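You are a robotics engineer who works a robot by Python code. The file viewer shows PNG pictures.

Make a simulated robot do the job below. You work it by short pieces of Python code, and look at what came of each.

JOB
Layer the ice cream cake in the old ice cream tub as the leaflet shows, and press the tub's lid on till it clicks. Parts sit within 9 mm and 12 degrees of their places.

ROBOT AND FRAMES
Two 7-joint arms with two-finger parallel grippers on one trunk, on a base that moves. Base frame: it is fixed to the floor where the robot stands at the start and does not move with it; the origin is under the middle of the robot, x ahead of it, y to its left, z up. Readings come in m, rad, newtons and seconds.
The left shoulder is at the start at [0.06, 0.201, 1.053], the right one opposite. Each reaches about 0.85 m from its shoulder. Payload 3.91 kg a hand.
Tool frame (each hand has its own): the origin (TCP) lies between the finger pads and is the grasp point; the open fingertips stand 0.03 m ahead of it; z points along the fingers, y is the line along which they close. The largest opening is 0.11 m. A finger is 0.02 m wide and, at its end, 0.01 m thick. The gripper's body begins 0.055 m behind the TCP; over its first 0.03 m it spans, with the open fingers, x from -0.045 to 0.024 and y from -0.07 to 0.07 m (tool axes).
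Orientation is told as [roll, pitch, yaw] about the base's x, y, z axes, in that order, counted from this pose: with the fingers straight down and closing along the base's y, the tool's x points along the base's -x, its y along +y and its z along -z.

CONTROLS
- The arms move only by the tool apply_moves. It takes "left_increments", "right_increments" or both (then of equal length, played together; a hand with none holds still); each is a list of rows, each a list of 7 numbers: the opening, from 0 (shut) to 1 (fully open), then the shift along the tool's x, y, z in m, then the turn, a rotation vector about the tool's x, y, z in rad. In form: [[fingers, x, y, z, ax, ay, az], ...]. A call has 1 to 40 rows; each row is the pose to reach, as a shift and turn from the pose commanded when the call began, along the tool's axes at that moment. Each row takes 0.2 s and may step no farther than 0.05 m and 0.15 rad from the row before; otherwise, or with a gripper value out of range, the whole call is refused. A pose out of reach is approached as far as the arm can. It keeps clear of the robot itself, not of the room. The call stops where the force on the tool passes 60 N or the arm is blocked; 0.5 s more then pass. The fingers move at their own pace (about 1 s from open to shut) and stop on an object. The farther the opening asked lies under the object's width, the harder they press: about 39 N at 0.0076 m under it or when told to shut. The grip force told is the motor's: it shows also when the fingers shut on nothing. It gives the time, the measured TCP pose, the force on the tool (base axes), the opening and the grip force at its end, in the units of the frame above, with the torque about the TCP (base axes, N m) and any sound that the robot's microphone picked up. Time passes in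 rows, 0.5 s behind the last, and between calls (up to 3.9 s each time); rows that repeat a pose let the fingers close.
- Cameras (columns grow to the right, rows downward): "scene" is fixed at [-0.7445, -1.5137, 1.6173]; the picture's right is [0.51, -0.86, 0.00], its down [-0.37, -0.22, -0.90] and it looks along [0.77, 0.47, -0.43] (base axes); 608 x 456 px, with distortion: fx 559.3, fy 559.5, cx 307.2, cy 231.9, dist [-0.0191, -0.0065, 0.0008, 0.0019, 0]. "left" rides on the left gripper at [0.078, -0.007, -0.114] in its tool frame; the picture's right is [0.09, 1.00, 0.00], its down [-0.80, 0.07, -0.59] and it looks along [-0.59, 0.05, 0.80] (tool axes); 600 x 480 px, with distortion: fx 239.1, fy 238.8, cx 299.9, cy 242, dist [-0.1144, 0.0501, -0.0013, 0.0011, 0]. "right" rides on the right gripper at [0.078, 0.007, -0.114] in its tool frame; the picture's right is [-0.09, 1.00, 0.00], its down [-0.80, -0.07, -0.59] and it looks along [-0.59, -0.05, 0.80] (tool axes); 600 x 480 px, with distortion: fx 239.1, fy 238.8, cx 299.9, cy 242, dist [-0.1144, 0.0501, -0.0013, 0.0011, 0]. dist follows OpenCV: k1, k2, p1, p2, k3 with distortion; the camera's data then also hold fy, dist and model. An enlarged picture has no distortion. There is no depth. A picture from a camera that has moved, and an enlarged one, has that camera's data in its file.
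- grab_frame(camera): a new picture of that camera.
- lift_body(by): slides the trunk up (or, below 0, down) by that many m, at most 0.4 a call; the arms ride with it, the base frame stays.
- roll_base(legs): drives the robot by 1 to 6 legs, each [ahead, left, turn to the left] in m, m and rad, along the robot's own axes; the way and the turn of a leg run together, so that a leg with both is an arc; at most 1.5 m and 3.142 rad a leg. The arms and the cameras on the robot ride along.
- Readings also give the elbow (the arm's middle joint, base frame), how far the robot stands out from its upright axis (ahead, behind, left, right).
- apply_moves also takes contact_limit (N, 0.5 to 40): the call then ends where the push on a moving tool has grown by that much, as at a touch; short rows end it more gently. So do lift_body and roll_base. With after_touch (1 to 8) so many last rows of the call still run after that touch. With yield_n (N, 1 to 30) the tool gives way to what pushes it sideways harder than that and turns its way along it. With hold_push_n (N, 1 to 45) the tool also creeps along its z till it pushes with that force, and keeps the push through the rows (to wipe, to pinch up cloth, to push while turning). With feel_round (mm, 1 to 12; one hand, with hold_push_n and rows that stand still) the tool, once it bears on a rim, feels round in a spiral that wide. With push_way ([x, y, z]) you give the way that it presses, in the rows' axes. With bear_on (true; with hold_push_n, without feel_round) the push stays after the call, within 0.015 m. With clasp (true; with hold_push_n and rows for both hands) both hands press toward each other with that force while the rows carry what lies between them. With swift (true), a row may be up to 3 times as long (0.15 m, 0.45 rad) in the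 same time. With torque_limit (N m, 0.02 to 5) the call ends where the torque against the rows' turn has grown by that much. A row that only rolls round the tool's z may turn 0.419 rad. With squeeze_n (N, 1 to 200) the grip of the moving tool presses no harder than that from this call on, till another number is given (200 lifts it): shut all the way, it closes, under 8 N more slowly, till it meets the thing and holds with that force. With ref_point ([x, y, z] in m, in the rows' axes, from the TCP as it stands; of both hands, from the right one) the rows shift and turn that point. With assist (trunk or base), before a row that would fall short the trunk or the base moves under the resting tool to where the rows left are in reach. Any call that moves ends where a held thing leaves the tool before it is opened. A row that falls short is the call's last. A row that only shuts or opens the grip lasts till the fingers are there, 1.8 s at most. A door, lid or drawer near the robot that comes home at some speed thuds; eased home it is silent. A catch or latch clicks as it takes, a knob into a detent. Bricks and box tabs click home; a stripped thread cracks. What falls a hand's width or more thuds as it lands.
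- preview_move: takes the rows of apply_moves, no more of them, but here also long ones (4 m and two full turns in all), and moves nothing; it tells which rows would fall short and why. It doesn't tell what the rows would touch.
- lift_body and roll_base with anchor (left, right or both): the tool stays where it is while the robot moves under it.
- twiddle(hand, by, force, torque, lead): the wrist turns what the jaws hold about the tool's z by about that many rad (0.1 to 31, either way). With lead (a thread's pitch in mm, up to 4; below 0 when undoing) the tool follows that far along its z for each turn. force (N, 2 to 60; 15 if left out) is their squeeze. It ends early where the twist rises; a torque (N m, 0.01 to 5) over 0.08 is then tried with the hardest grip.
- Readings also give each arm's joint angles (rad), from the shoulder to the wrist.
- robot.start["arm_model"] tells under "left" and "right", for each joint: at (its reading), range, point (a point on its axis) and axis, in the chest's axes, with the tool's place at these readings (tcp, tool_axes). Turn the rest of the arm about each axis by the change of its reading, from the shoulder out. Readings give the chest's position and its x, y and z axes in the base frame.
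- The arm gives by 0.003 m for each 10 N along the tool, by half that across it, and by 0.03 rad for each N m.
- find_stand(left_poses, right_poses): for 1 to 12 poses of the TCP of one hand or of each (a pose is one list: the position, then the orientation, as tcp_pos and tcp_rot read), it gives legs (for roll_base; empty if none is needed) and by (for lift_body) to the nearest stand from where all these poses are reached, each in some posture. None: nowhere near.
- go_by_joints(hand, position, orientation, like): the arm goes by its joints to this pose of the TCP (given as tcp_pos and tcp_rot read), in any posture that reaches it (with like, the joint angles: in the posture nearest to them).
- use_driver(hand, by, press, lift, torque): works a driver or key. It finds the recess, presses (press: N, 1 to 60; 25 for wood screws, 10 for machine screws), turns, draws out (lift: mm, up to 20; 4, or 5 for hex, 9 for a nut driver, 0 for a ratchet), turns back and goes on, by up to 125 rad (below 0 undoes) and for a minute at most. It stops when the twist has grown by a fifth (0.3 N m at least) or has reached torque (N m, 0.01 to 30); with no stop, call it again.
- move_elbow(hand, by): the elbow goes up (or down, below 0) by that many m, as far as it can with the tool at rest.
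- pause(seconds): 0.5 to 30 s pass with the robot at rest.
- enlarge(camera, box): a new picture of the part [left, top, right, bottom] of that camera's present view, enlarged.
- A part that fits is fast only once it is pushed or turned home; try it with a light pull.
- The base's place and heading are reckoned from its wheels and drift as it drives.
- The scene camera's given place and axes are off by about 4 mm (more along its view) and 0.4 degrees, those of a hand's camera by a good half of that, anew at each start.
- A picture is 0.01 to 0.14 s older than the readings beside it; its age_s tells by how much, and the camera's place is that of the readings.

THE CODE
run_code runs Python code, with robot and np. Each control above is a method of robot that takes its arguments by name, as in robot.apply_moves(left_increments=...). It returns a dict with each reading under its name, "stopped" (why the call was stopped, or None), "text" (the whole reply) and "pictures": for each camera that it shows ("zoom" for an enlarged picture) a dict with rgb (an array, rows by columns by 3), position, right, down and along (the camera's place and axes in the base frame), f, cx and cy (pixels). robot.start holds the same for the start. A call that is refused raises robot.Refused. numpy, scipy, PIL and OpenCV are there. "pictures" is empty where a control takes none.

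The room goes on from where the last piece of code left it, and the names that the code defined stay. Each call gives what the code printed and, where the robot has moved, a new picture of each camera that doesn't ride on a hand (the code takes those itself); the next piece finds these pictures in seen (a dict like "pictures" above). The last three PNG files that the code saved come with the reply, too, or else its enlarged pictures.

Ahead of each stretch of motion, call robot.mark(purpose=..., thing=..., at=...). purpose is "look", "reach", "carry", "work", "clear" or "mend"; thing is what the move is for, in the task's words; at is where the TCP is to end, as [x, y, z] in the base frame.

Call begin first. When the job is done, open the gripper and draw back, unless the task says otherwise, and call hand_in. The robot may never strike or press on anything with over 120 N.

Request:
begin()

```text
The code runs in /workdir/runs/start0.
t: 0.0
left_tcp_pos: [0.425, 0.1369, 1.0444]
left_tcp_rot: [0.001, -0.001, 0.002]
left_force: [0.1, 0.6, 0.3]
left_wrist_torque: [0.01, -0.01, 0.01]
left_width: 0.1102
left_grasp_force: 0.0
left_joint angles: [-0.394, 0.342, -0.066, 1.747, -0.333, 1.189, 0.475]
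left_elbow: [0.1628, 0.2687, 1.3671]
right_tcp_pos: [0.3962, -0.2038, 1.041]
right_tcp_rot: [0.0, 0.002, 0.002]
right_force: [-0.1, -0.4, -0.1]
right_wrist_torque: [0.01, -0.01, -0.01]
right_width: 0.1098
right_grasp_force: 0.0
right_joint angles: [-0.105, 0.195, 0.096, 1.869, -0.393, 1.18, 0.37]
right_elbow: [0.1286, -0.3091, 1.367]
trunk travel left (down, up): [-0.497, 0.093]
robot x, y, heading: [0.0041, -0.0021, 0.003]
stands out: [0.475, 0.287, 0.337, 0.378]
chest position: [0.0032, 0.0005, 1.0518]
chest axes: [[1.0, 0.0, -0.0015], [0.0, 1.0, 0.0002], [0.0015, -0.0002, 1.0]]
at 0 s; pictures: scene
```

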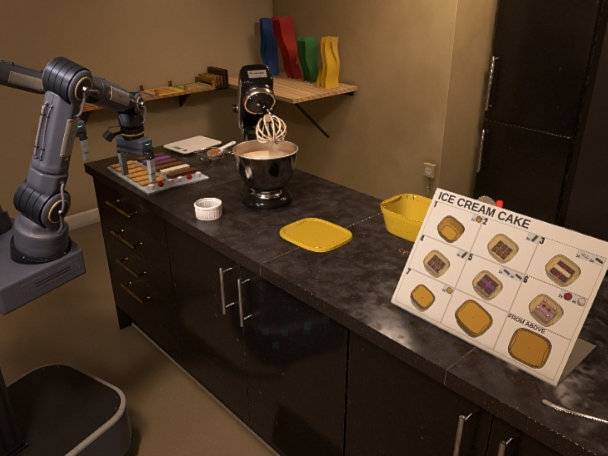

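```python
from PIL import Image
import cv2
def save(p,name,scale=1):
    im=Image.fromarray(np.asarray(p['rgb']).astype(np.uint8))
    if scale!=1: im=im.resize((int(im.width*scale),int(im.height*scale)),Image.LANCZOS)
    im.save(name)
print(robot.start.keys())
print(robot.start['arm_model'])
r=robot.enlarge(camera='scene',box=[380,180,608,390]); z1=r['pictures']['zoom']; print(r['text']); print({k:v for k,v in z1.items() if k!='rgb'}, z1['rgb'].shape)
save(z1,'a.png')
r=robot.grab_frame(camera='left'); L0=r['pictures']['left']; save(L0,'b.png',1.5)
r=robot.grab_frame(camera='right'); R0=r['pictures']['right']; save(R0,'c.png',1.5)
print({k:v for k,v in L0.items() if k!='rgb'})
```

```text
dict_keys(['stopped', 'text', 't', 'left_tcp_pos', 'left_tcp_rot', 'left_force', 'left_wrist_torque', 'left_width', 'left_grasp_force', 'left_joint angles', 'left_elbow', 'right_tcp_pos', 'right_tcp_rot', 'right_force', 'right_wrist_torque', 'right_width', 'right_grasp_force', 'right_joint angles', 'right_elbow', 'trunk travel left (down, up)', 'robot x, y, heading', 'stands out', 'chest position', 'chest axes', 'pictures', 'arm_model'])
{'left': {'at': [-0.39375, 0.34278, -0.06685, 1.74742, -0.33266, 1.18787, 0.47508], 'range': [[-2.25147, 2.25147], [-1.46608, 2.05949], [-2.56563, 2.56563], [0.03491, 2.6529], [-2.86234, 2.86234], [-2.00713, 2.00713], [-3.00197, 3.00197]], 'point': [[0.0586, 0.1464, -0.1509], [0.0584, 0.2016, 0.0003], [0.0897, 0.2221, 0.0945], [0.1628, 0.2699, 0.3144], [0.2452, 0.2274, 0.2774], [0.4204, 0.1373, 0.1987], [0.4206, 0.1372, 0.1287]], 'axis': [[-0.0014, 0.3431, 0.9393], [0.3842, 0.8674, -0.3162], [-0.3089, -0.202, -0.9294], [0.3252, 0.8959, -0.3028], [-0.8256, 0.4251, 0.3711], [0.4579, 0.889, 0.0004], [-0.0026, 0.0009, 1.0]], 'slides': [False, False, False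, False, False, False, False], 'tcp': [0.4209, 0.1371, -0.0063], 'tool_axes': [[-1.0, 0.0006, -0.0026], [0.0006, 1.0, -0.0009], [0.0026, -0.0009, -1.0]]}, 'right': {'at': [-0.10542, 0.19478, 0.09564, 1.86907, -0.39218, 1.17932, 0.36931], 'range': [[-2.25147, 2.25147], [-1.46608, 2.05949], [-2.56563, 2.56563], [0.03491, 2.6529], [-2.86234, 2.86234], [-2.00713, 2.00713], [-3.00197, 3.00197]], 'point': [[0.0586, -0.1461, -0.1508], [0.0584, -0.2012, 0.0003], [0.0778, -0.2334, 0.0945], [0.1229, -0.3084, 0.3143], [0.2091, -0.2751, 0.2764], [0.3921, -0.2042, 0.1958], [0.3923, -0.2042, 0.1258]], 'axis': [[0.0014, 0.3427, -0.9394], [-0.1057, 0.9342, 0.3407], [0.191, -0.3171, 0.929], [-0.1984, 0.9144, 0.353], [0.8627, 0.3339, -0.3799], [-0.3612, 0.9325, -0.0007], [0.002, 0.0, -1.0]], 'slides': [False, False, False, False, False, False, False], 'tcp': [0.3925, -0.2042, -0.0092], 'tool_axes': [[-1.0, -0.0002, -0.002], [-0.0002, 1.0, 0.0], [0.002, 0.0, -1.0]]}}
2.15 times; it has an f, cx and cy of its own
{'position': array([-0.7445, -1.5137,  1.6173]), 'right': array([ 0.5149, -0.8573,  0.    ]), 'down': array([-0.3672, -0.2205, -0.9036]), 'along': array([ 0.7746,  0.4653, -0.4283]), 'f': 1204.2, 'cx': -74.3, 'cy': 112.5, 'age_s': 0.031} (454, 608, 3)
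{'position': array([0.3478, 0.1299, 1.159 ]), 'right': array([-8.640e-02,  9.963e-01, -1.000e-04]), 'down': array([0.8021, 0.0696, 0.5931]), 'along': array([ 0.5909,  0.0512, -0.8051]), 'f': 239.1, 'cx': 299.9, 'cy': 242.0, 'fy': 238.8, 'dist': array([-0.1144,  0.0501, -0.0013,  0.0011,  0.    ]), 'model': 'radial', 'age_s': 0.05}
at 0 s; pictures: a.png, b.png, c.png
```

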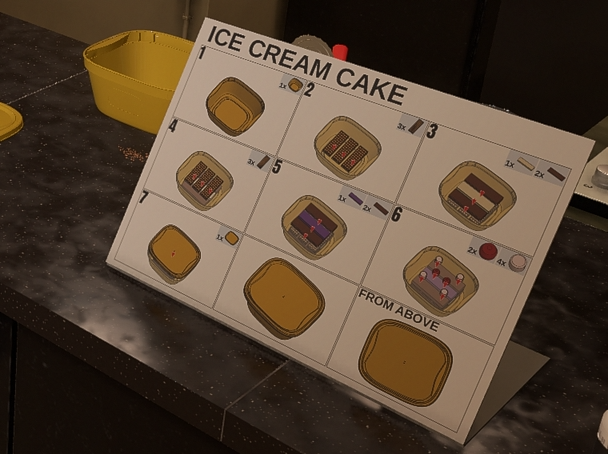

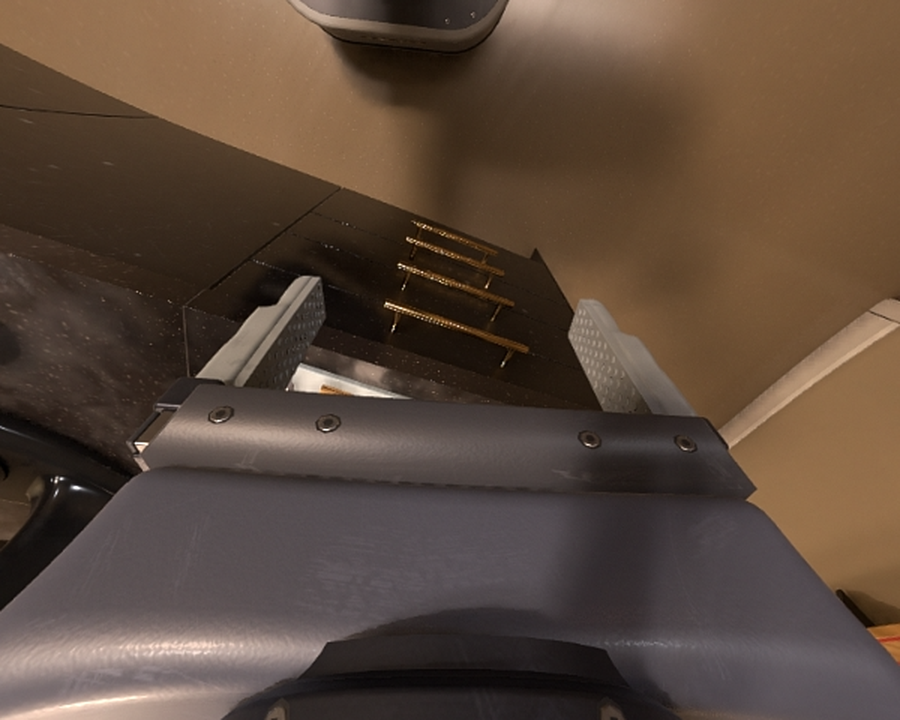

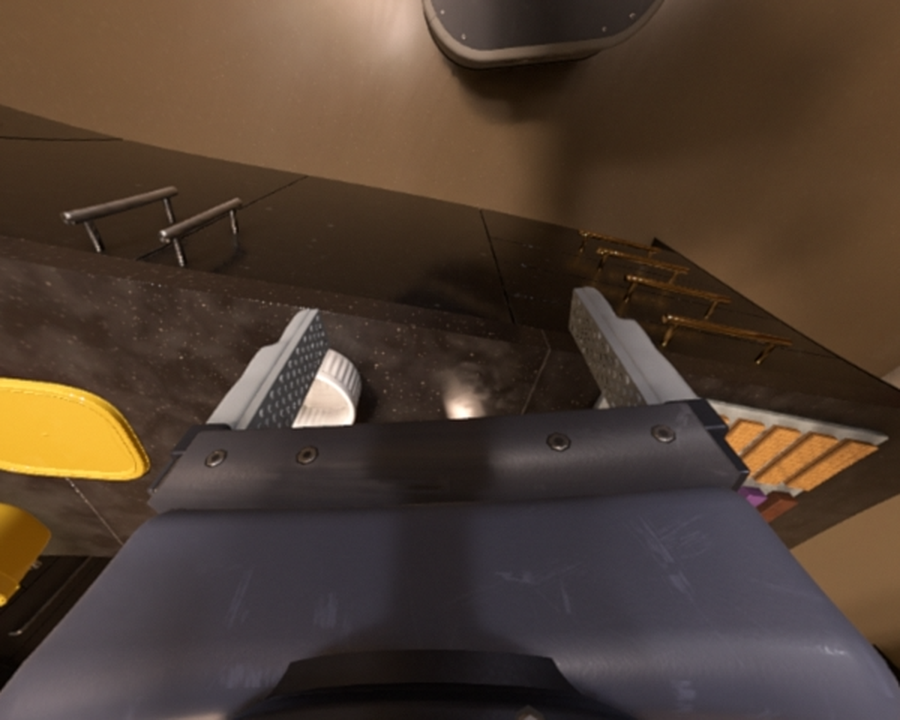

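```python
def zoom(cam,box,name=None,scale=1):
    r=robot.enlarge(camera=cam,box=box); z=r['pictures']['zoom']
    if name: save(z,name,scale)
    return z
zp2=zoom('scene',[475,215,555,275],'a.png',1.6)
zp3=zoom('scene',[528,235,608,295],'b.png',1.6)
zp1=zoom('scene',[420,195,500,255],'c.png',1.6)
print(zp2['f'])
```

```text
4227.5
at 0 s; pictures: a.png, b.png, c.png
```

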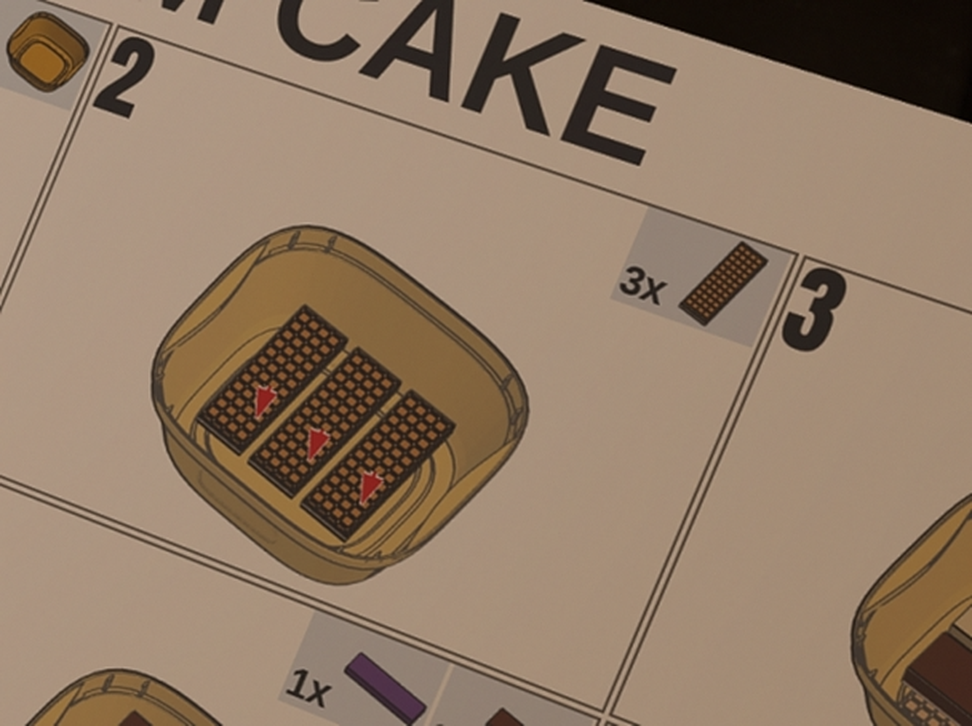

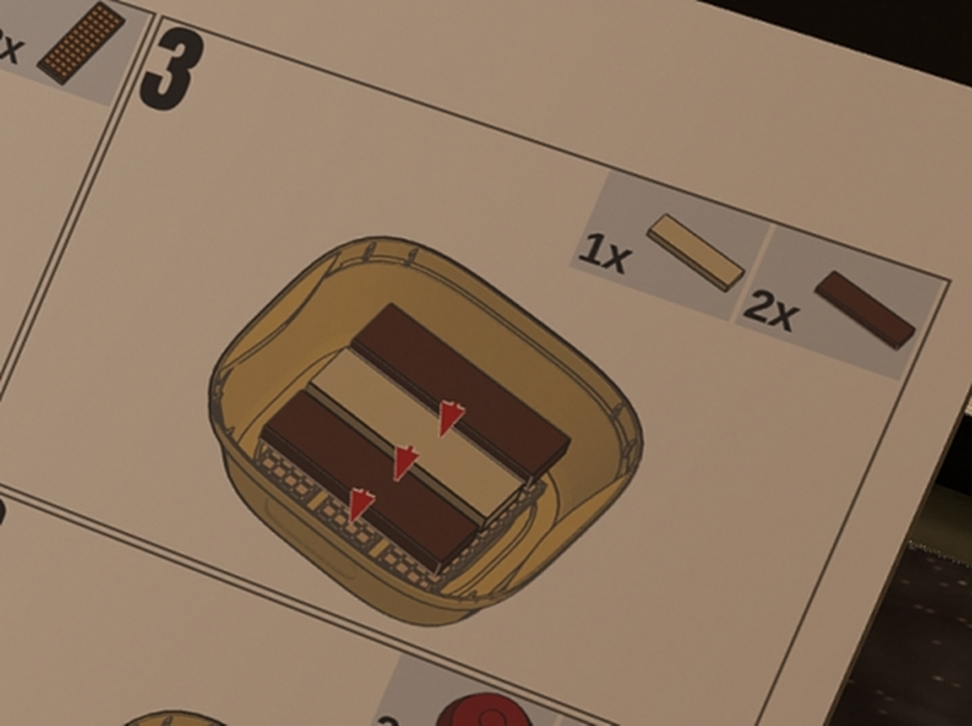

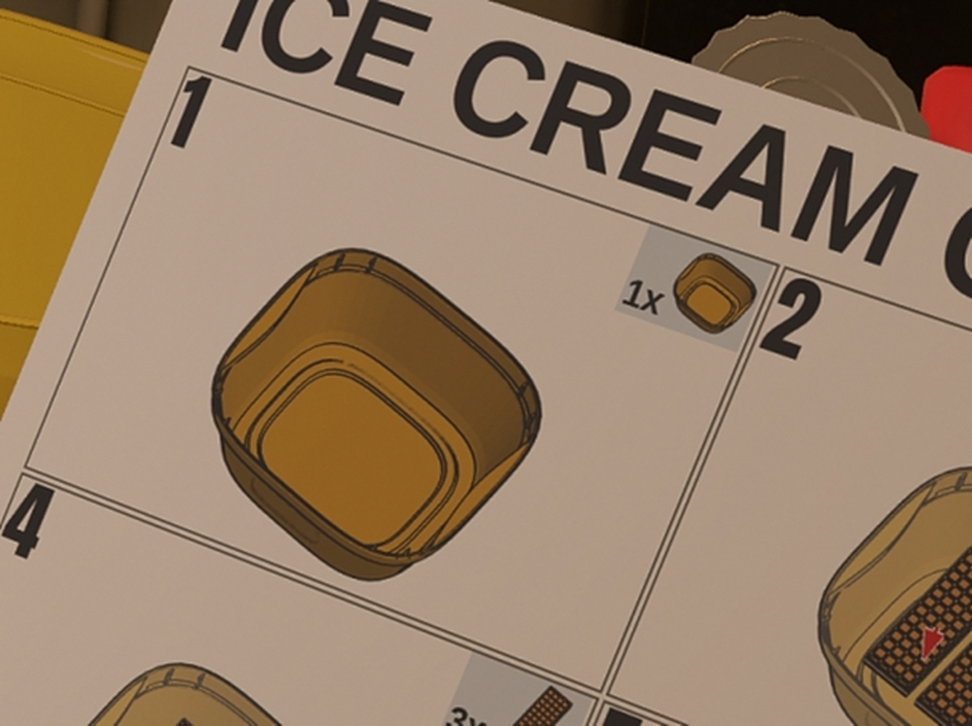

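```python
zp4=zoom('scene',[405,232,485,292],'a.png',1.6)
zp5=zoom('scene',[455,252,535,312],'b.png',1.6)
zp6=zoom('scene',[515,275,595,335],'c.png',1.6)
```

```text
at 0 s; pictures: a.png, b.png, c.png
```

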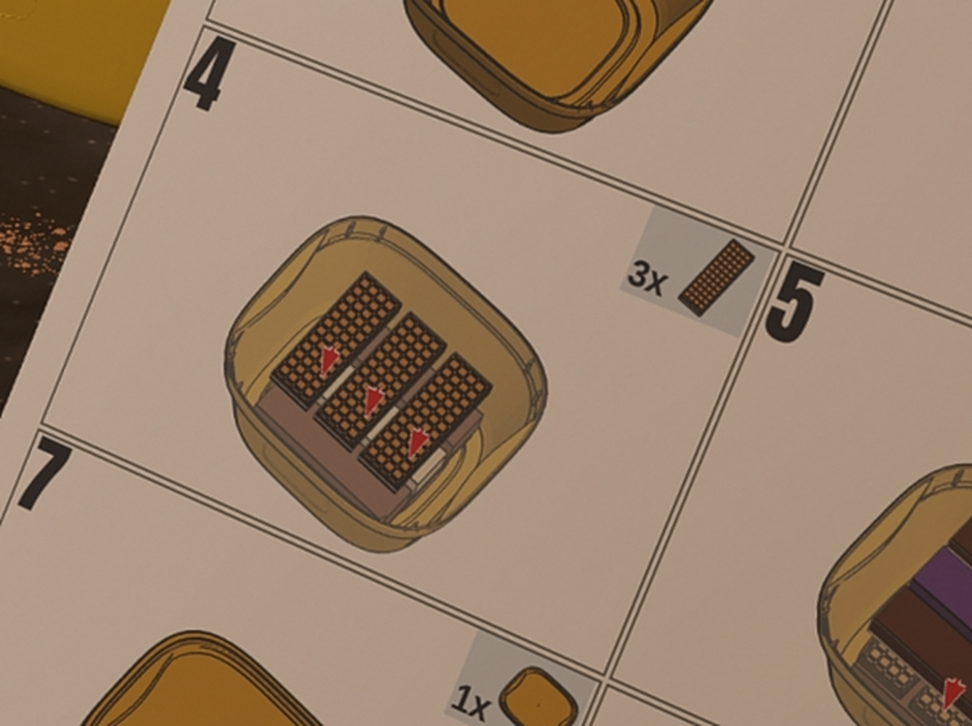

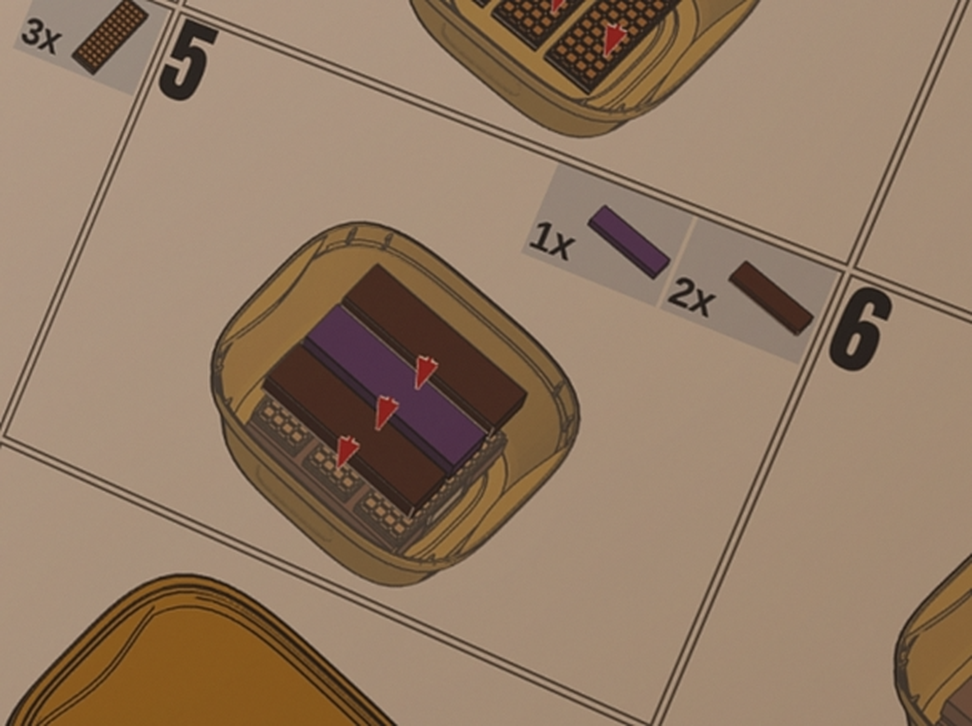

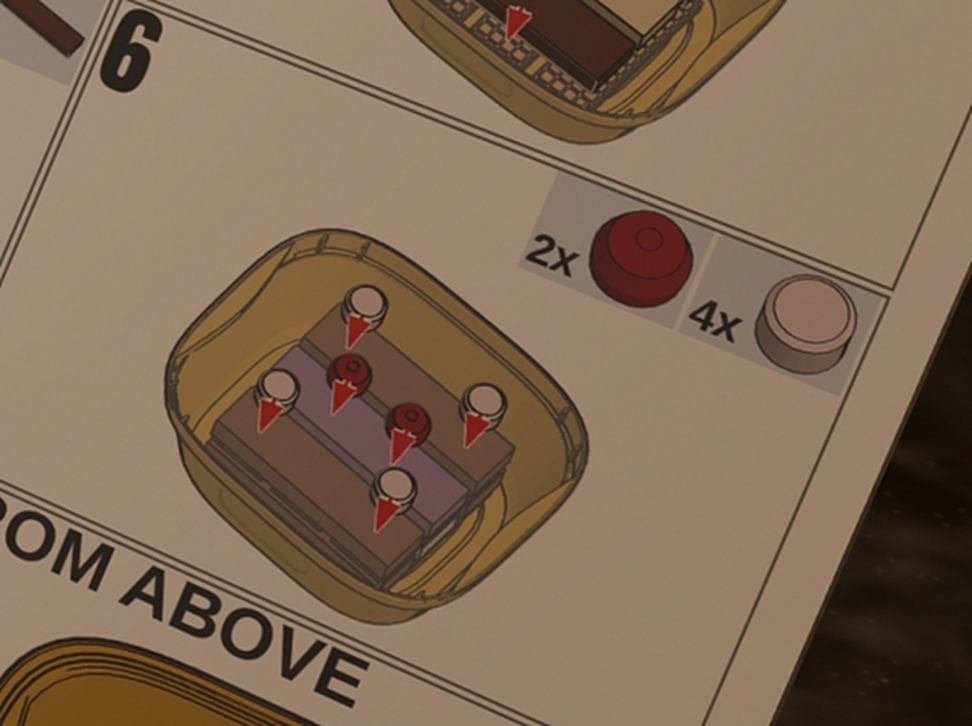

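```python
zt=zoom('scene',[100,125,220,215],'a.png',1.6)
zl=zoom('scene',[265,165,445,300],'b.png',1.6)
zp7=zoom('scene',[390,265,570,400],'c.png',1.6)
```

```text
at 0 s; pictures: a.png, b.png, c.png
```

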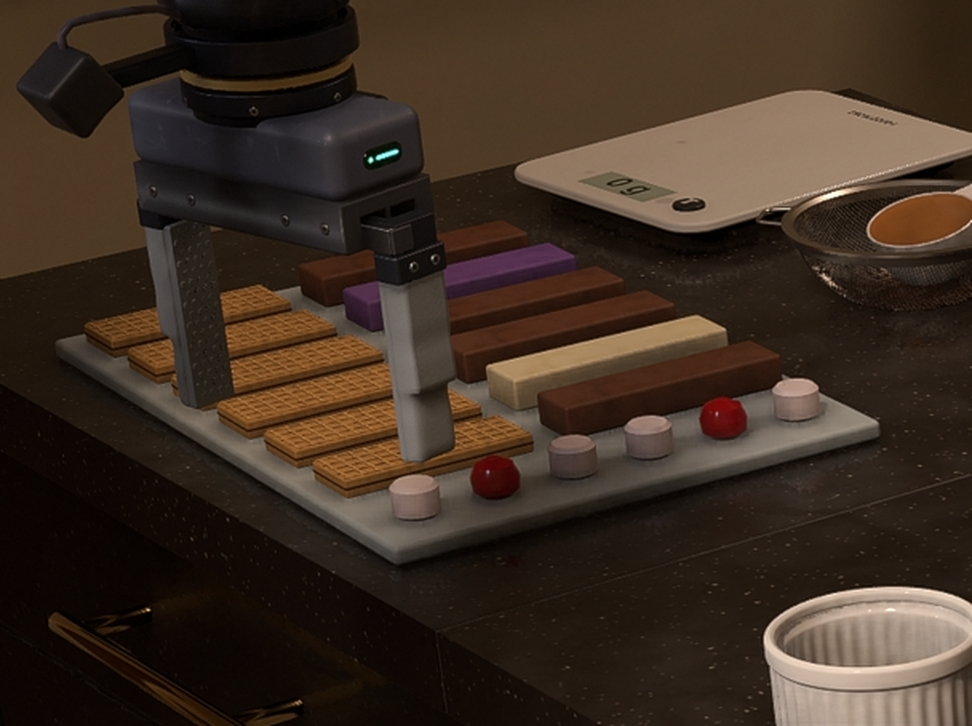

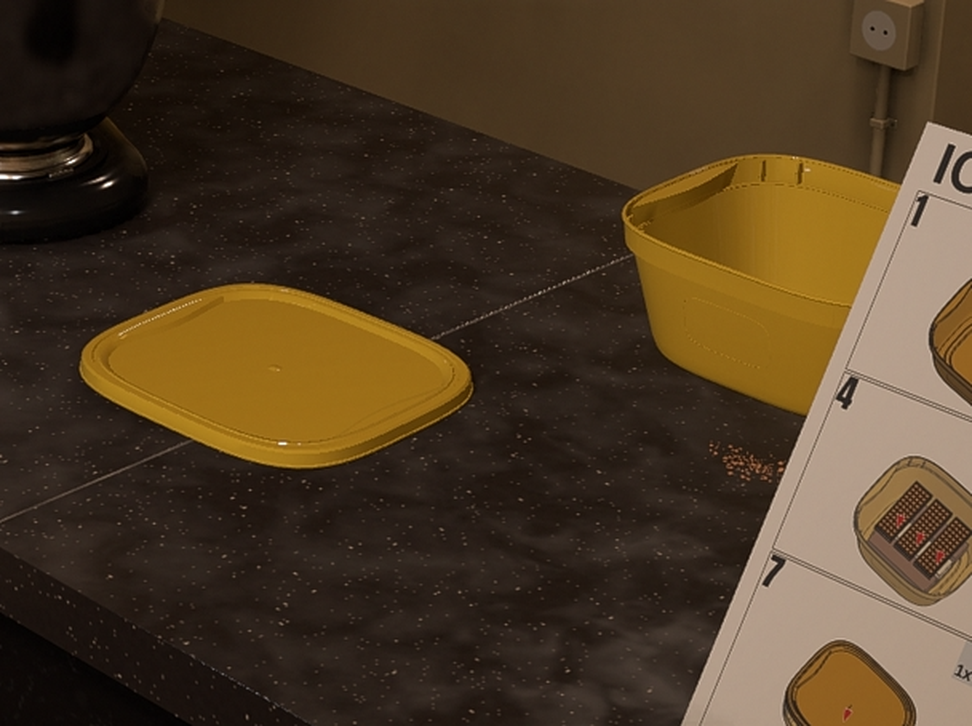

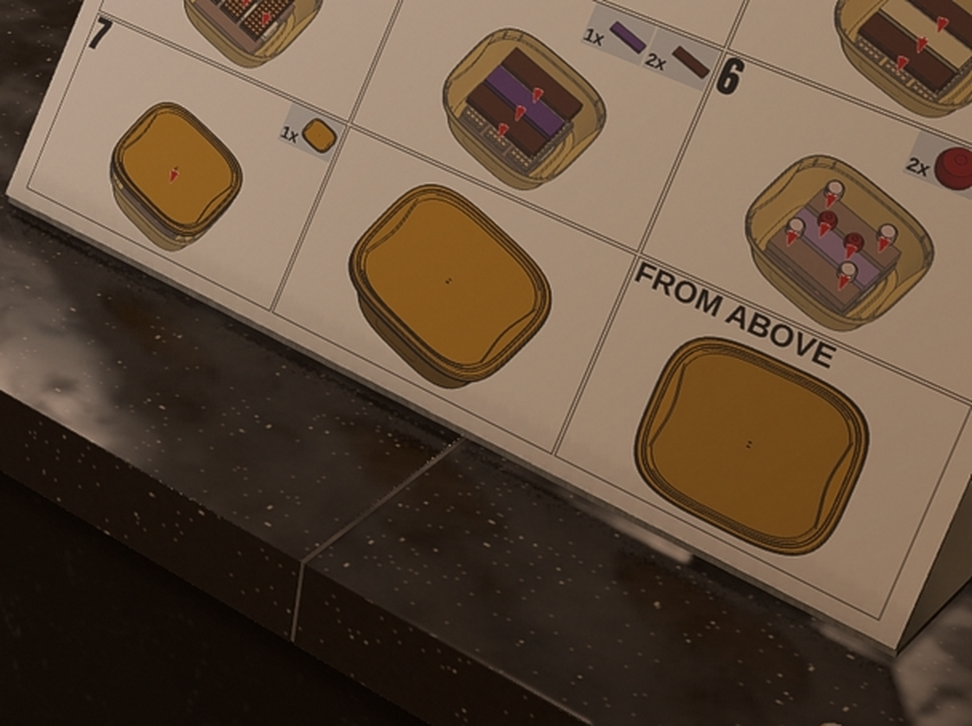

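```python
from scipy.spatial.transform import Rotation as Rot
def KD(p):
    K=np.array([[p['f'],0,p['cx']],[0,p.get('fy',p['f']),p['cy']],[0,0,1.]])
    D=np.array(p['dist'],float) if 'dist' in p and p['dist'] is not None else np.zeros(5)
    return K,D
def RM(p):
    M=np.array([p['right'],p['down'],p['along']],float)
    u,s,vt=np.linalg.svd(M); return u@vt
def ray(p,uv):
    K,D=KD(p)
    n=cv2.undistortPointsIter(np.array([[uv]],float),K,D,None,None,(cv2.TERM_CRITERIA_COUNT|cv2.TERM_CRITERIA_EPS,100,1e-9))[0,0]
    d=RM(p).T@np.array([n[0],n[1],1.]); return np.array(p['position'],float),d/np.linalg.norm(d)
def onz(p,uv,z):
    o,d=ray(p,uv); return o+d*(z-o[2])/d[2]
def proj(p,P):
    K,D=KD(p); P=np.atleast_2d(np.array(P,float))
    c=(P-np.array(p['position']))@RM(p).T
    uv,_=cv2.projectPoints(c,np.zeros(3),np.zeros(3),K,D); return uv[:,0]
def tri(obs):
    A=np.zeros((3,3));b=np.zeros(3);rs=[]
    for p,uv in obs:
        o,d=ray(p,uv);M=np.eye(3)-np.outer(d,d);A+=M;b+=M@o;rs.append((o,M))
    X=np.linalg.solve(A,b);return X,[round(float(np.linalg.norm(M@(X-o))),4) for o,M in rs]
np.set_printoptions(precision=4,suppress=True,linewidth=150)
S0=robot.start['pictures']['scene']
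print({k:v for k,v in S0.items() if k!='rgb'})
A=np.array
print(tri([(zt,A([440,633])/1.6),(L0,A([185,307])/1.5),(R0,A([549,347])/1.5)]))
print(tri([(zt,A([400,550])/1.6),(L0,A([302,363])/1.5)]))
print(tri([(zt,A([57,342])/1.6),(R0,A([887,437])/1.5)]))
zl0=zoom('left',[100,170,300,320],'a.png',1.5)
zr0=zoom('right',[420,200,600,350],'b.png',1.5)
zr1=zoom('right',[0,220,240,420],'c.png',1.5)
print({k:v for k,v in zl0.items() if k!='rgb'},zl0['rgb'].shape)
```

```text
{'position': array([-0.7445, -1.5137,  1.6173]), 'right': array([ 0.5149, -0.8573,  0.    ]), 'down': array([-0.3672, -0.2205, -0.9036]), 'along': array([ 0.7746,  0.4653, -0.4283]), 'f': 559.3, 'cx': 307.2, 'cy': 231.9, 'fy': 559.5, 'dist': array([-0.0191, -0.0065,  0.0008,  0.0019,  0.    ]), 'model': 'radial', 'age_s': 0.031}
(array([ 0.5256, -0.1172,  0.8636]), [0.0087, 0.0055, 0.0034])
(array([ 0.5984, -0.0157,  0.8551]), [0.0114, 0.0114])
(array([0.6456, 0.2489, 0.9053]), [0.0022, 0.0022])
{'position': array([0.3478, 0.1299, 1.159 ]), 'right': array([-0.0864,  0.9963, -0.0001]), 'down': array([0.8021, 0.0696, 0.5931]), 'along': array([ 0.5909,  0.0512, -0.8051]), 'f': 669.3, 'cx': 599.7, 'cy': 229.0, 'age_s': 0.05} (479, 600, 3)
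at 0 s; pictures: a.png, b.png, c.png
```

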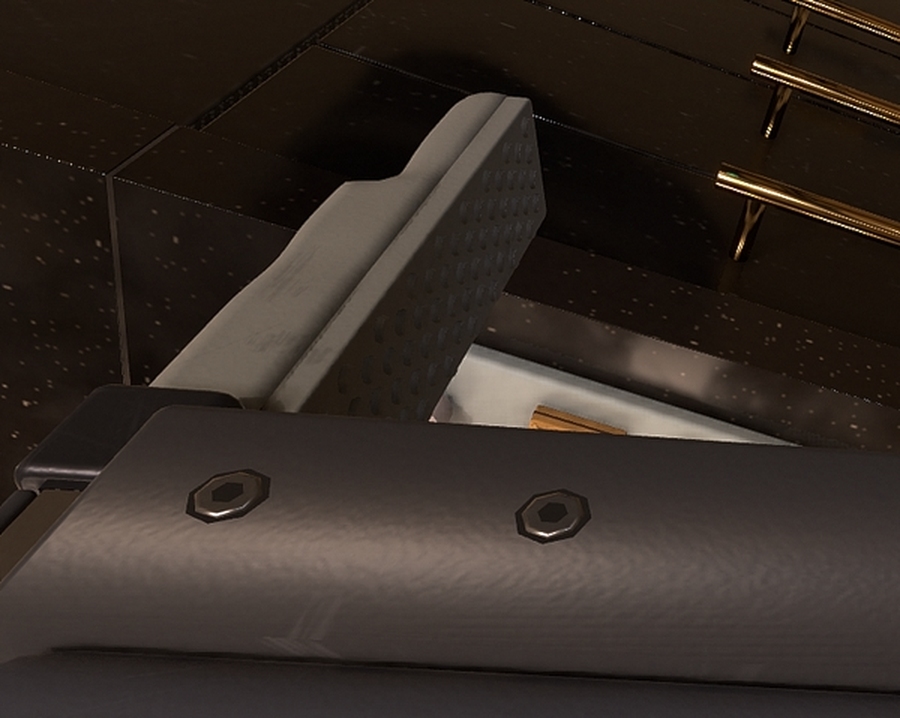

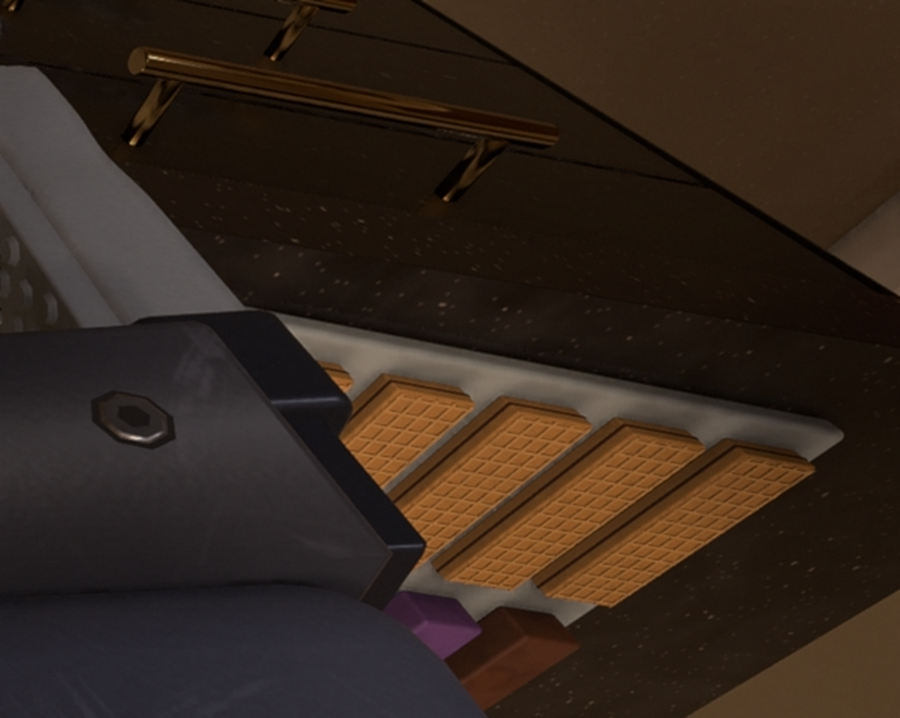

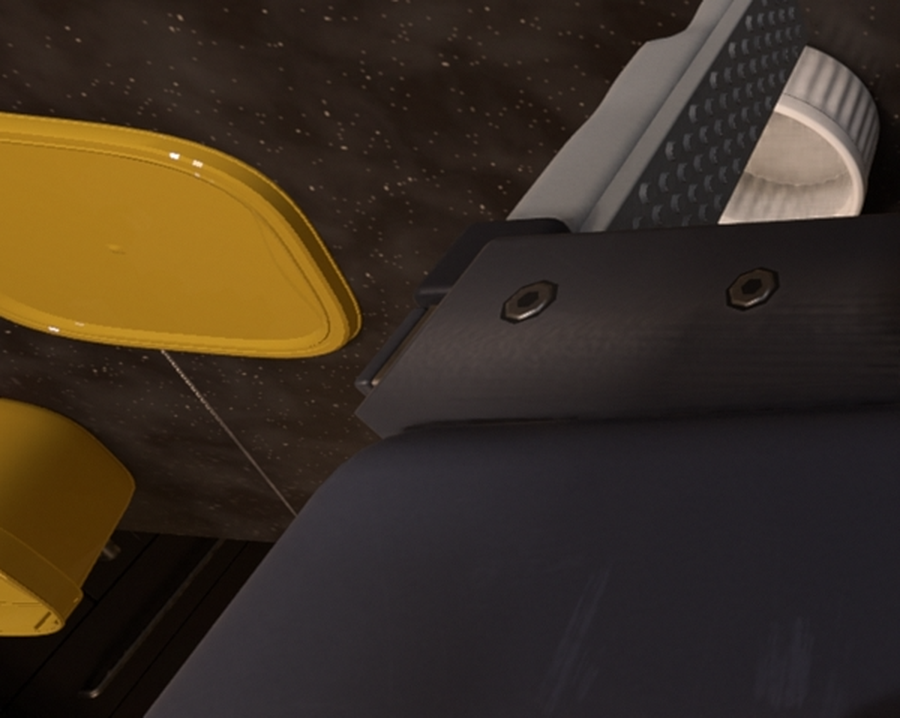

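```python
print('seam',tri([(zt,A([440,633])/1.6),(zl0,A([109,176])/1.5)]))
print('seam',tri([(R0,A([549,347])/1.5),(zl0,A([109,176])/1.5)]))
print('traycorner',tri([(zt,A([57,342])/1.6),(zr0,A([843,436])/1.5)]))
print('waf6 near-left',tri([(zt,A([86,324])/1.6),(zr0,A([815,468])/1.5)]))
print('waf6 near-right',tri([(zt,A([113,340])/1.6),(zr0,A([742,448])/1.5)]))
print('waf6 far-left',tri([(zt,A([260,285])/1.6),(zr0,A([612,606])/1.5)]))
print('waf1 near-right',tri([(zt,A([346,479])/1.6),(zl0,A([530,425])/1.5)]))
print('lid centre',tri([(zl,A([275,369])/1.6),(zr1,A([116,248])/1.5)]))
print({k:v for k,v in zt.items() if k!='rgb'},zt['rgb'].shape)
for z in (0.86,0.88,0.9):
    print(z,[onz(zt,A(u)/1.6,z) for u in [(57,342),(400,550),(879,424)]])
    print(' lid',onz(zl,A([275,369])/1.6,z),' tub bottom',onz(zl,A([662,355])/1.6,z),onz(zl,A([806,414])/1.6,z))
    print(' edge',[onz(S0,u,z) for u in [(85,165),(261,265),(446,371),(608,455)]])
    print(' leaflet',[onz(S0,u,z) for u in [(391,302),(555,386),(594,347)]], 'ramekin',onz(S0,(208,215),z),'mixer',onz(S0,(268,200),z))
zr2=zoom('right',[320,190,420,290],'a.png',1.5)
```

```text
seam (array([ 0.5262, -0.1182,  0.865 ]), [0.0071, 0.0071])
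seam (array([ 0.5224, -0.1166,  0.8605]), [0.001, 0.001])
traycorner (array([0.6499, 0.2545, 0.9031]), [0.0023, 0.0023])
waf6 near-left (array([0.6509, 0.2335, 0.9155]), [0.003, 0.003])
waf6 near-right (array([0.6374, 0.2003, 0.9166]), [0.0039, 0.0039])
waf6 far-left (array([0.7731, 0.249 , 0.8949]), [0.0051, 0.0051])
waf1 near-right (array([0.6043, 0.0146, 0.886 ]), [0.0065, 0.0065])
lid centre (array([ 0.5975, -0.7364,  0.8728]), [0.0038, 0.0038])
{'position': array([-0.7445, -1.5137,  1.6173]), 'right': array([ 0.5149, -0.8573,  0.    ]), 'down': array([-0.3672, -0.2205, -0.9036]), 'along': array([ 0.7746,  0.4653, -0.4283]), 'f': 2804.9, 'cx': 1045.7, 'cy': 539.0, 'age_s': 0.031} (454, 608, 3)
0.86 [array([0.7344, 0.3579, 0.86  ]), array([ 0.6112, -0.0136,  0.86  ]), array([ 0.8576, -0.0917,  0.86  ])]
 lid [ 0.6286 -0.7202  0.86  ]  tub bottom [ 0.7626 -0.9061  0.86  ] [ 0.7322 -1.0076  0.86  ]
 edge [array([0.7082, 0.4638, 0.86  ]), array([ 0.372 , -0.6915,  0.86  ]), array([ 0.1959, -1.2845,  0.86  ]), array([ 0.1227, -1.5969,  0.86  ])]
 leaflet [array([ 0.3823, -1.0812,  0.86  ]), array([ 0.263 , -1.4873,  0.86  ]), array([ 0.4426, -1.5398,  0.86  ])] ramekin [ 0.5668 -0.3346  0.86  ] mixer [ 0.782  -0.4323  0.86  ]
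0.88 [array([0.6953, 0.3085, 0.88  ]), array([ 0.5754, -0.0532,  0.88  ]), array([ 0.8153, -0.1292,  0.88  ])]
 lid [ 0.5923 -0.7412  0.88  ]  tub bottom [ 0.7228 -0.9222  0.88  ] [ 0.6932 -1.0209  0.88  ]
 edge [array([0.6698, 0.4116, 0.88  ]), array([ 0.3426, -0.7132,  0.88  ]), array([ 0.1711, -1.2906,  0.88  ]), array([ 0.0998, -1.5947,  0.88  ])]
 leaflet [array([ 0.3526, -1.0926,  0.88  ]), array([ 0.2364, -1.488 ,  0.88  ]), array([ 0.4112, -1.5391,  0.88  ])] ramekin [ 0.5321 -0.3658  0.88  ] mixer [ 0.7417 -0.4609  0.88  ]
0.9 [array([0.6563, 0.259 , 0.9   ]), array([ 0.5395, -0.0928,  0.9   ]), array([ 0.773 , -0.1668,  0.9   ])]
 lid [ 0.556  -0.7621  0.9   ]  tub bottom [ 0.683  -0.9382  0.9   ] [ 0.6542 -1.0343  0.9   ]
 edge [array([0.6315, 0.3594, 0.9   ]), array([ 0.3131, -0.7349,  0.9   ]), array([ 0.1462, -1.2966,  0.9   ]), array([ 0.0769, -1.5925,  0.9   ])]
 leaflet [array([ 0.3228, -1.104 ,  0.9   ]), array([ 0.2098, -1.4887,  0.9   ]), array([ 0.3799, -1.5384,  0.9   ])] ramekin [ 0.4975 -0.3969  0.9   ] mixer [ 0.7014 -0.4894  0.9   ]
at 0 s; pictures: a.png
```

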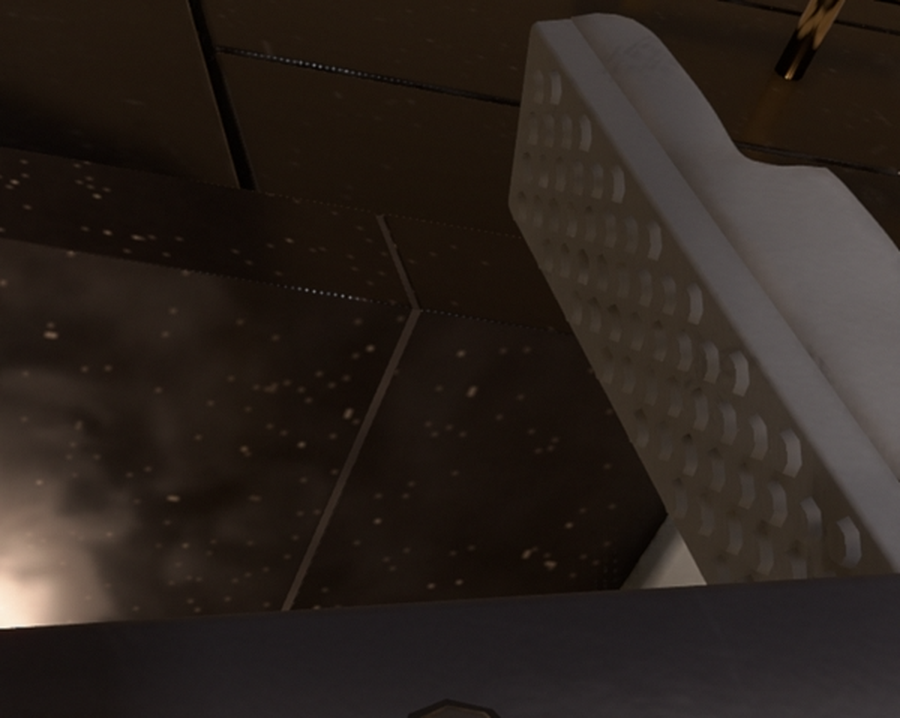

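```python
print('seam',tri([(zr2,A([416,309])/1.5),(zl0,A([109,176])/1.5)]))
zc1=zoom('scene',[385,270,465,330],'a.png',1.6)
zc2=zoom('scene',[510,335,590,395],'b.png',1.6)
zt2=zoom('scene',[135,140,215,200],'c.png',1.6)
```

```text
seam (array([ 0.523 , -0.1162,  0.8618]), [0.0022, 0.0022])
at 0 s; pictures: a.png, b.png, c.png
```

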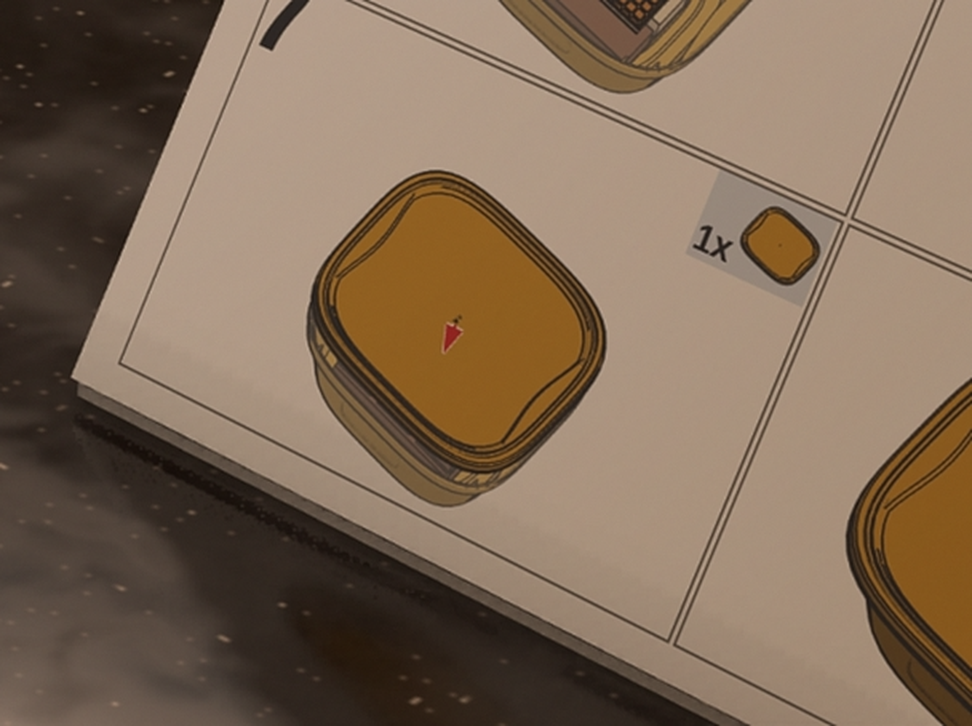

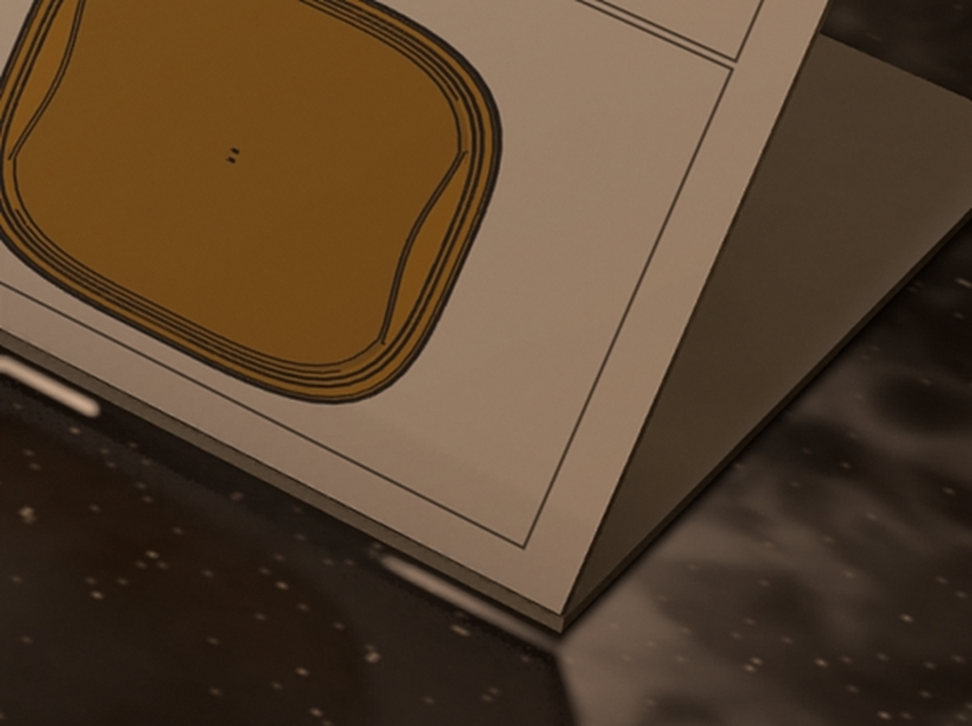

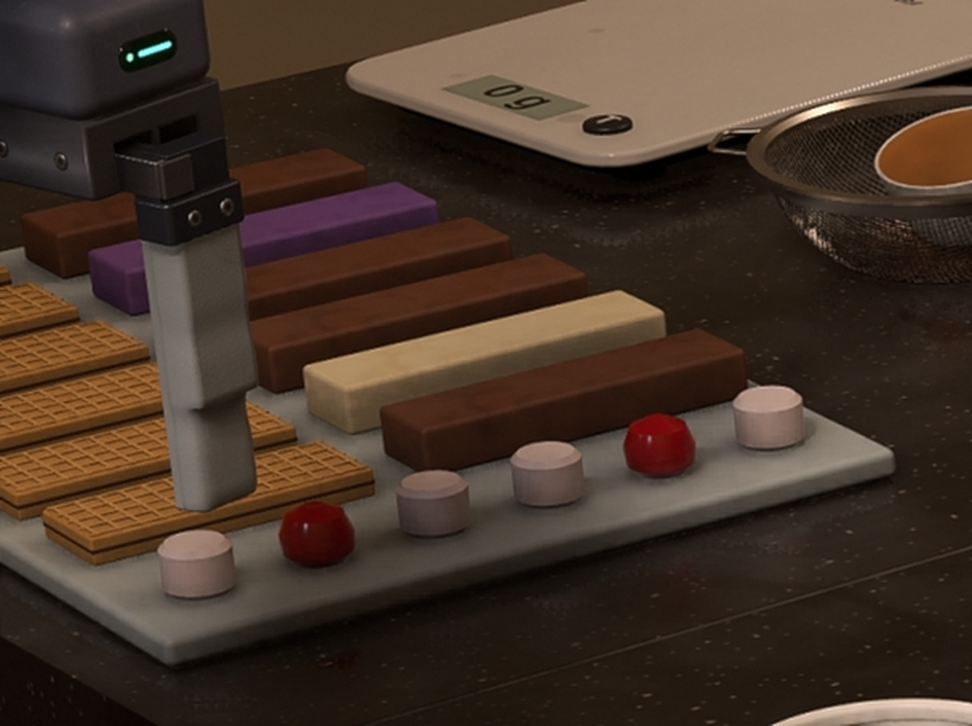

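```python
from scipy.optimize import least_squares
obs=[(zp1,A([188,67])/1.6),(zp3,A([950,279])/1.6),(zc2,A([524,548])/1.6),(zc1,A([120,362])/1.6)]
def corners(x):
    o=x[:3];R=Rot.from_rotvec(x[3:6]).as_matrix();W=0.4;H=x[6]
    return [o,o+R[:,0]*W,o+R[:,0]*W+R[:,1]*H,o+R[:,1]*H],R
def res(x):
    c,_=corners(x);return np.concatenate([proj(p,cc)[0]-uv for (p,uv),cc in zip(obs,c)])
ex=A([-0.28,-0.96,0]);ey=A([-0.5,0.15,-0.85]);ey-=ex*(ex@ey);ey/=np.linalg.norm(ey)
x0=np.r_[0.5,-1.12,1.08,Rot.from_matrix(np.c_[ex,ey,np.cross(ex,ey)]).as_rotvec(),0.26]
s=least_squares(res,x0);print(s.x,s.fun);LC,LR=corners(s.x);print(LC)
def flat(p,col,row,ppm=8000):
    W=0.4/3;H=s.x[6]/3
    xs=col*W+np.arange(int(W*ppm))/ppm;ys=row*H+np.arange(int(H*ppm))/ppm
    X,Y=np.meshgrid(xs,ys);P=LC[0]+X[...,None]*LR[:,0]+Y[...,None]*LR[:,1]
    c=(P-p['position'])@RM(p).T
    u=(c[...,0]/c[...,2]*p['f']+p['cx']).astype(np.float32);v=(c[...,1]/c[...,2]*p['f']+p['cy']).astype(np.float32)
    im=cv2.remap(np.asarray(p['rgb']).astype(np.uint8),u,v,cv2.INTER_CUBIC)
    return np.clip(im*1.45,0,255).astype(np.uint8)
F={1:flat(zp1,0,0),2:flat(zp2,1,0),3:flat(zp3,2,0),4:flat(zp4,0,1),5:flat(zp5,1,1),6:flat(zp6,2,1)}
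def crop(im,box,sc,name):
    c=Image.fromarray(im).crop(box);c=c.resize((int(c.width*sc),int(c.height*sc)),Image.LANCZOS);c.save(name)
for n,k in zip('abc',(2,3,6)): crop(F[k],(230,110,830,680),2,n+'.png')
print(F[2].shape)
```

```text
[ 0.4848 -1.1352  1.1092 -1.3731  1.8389 -1.069   0.2602] [ 0.0852 -0.0056 -0.1167 -0.0179  0.1017  0.062  -0.0651 -0.0483]
[array([ 0.4848, -1.1352,  1.1092]), array([ 0.371 , -1.5187,  1.1095]), array([ 0.2474, -1.4822,  0.8835]), array([ 0.3612, -1.0987,  0.8832])]
(693, 1066, 3)
at 0 s; pictures: a.png, b.png, c.png
```

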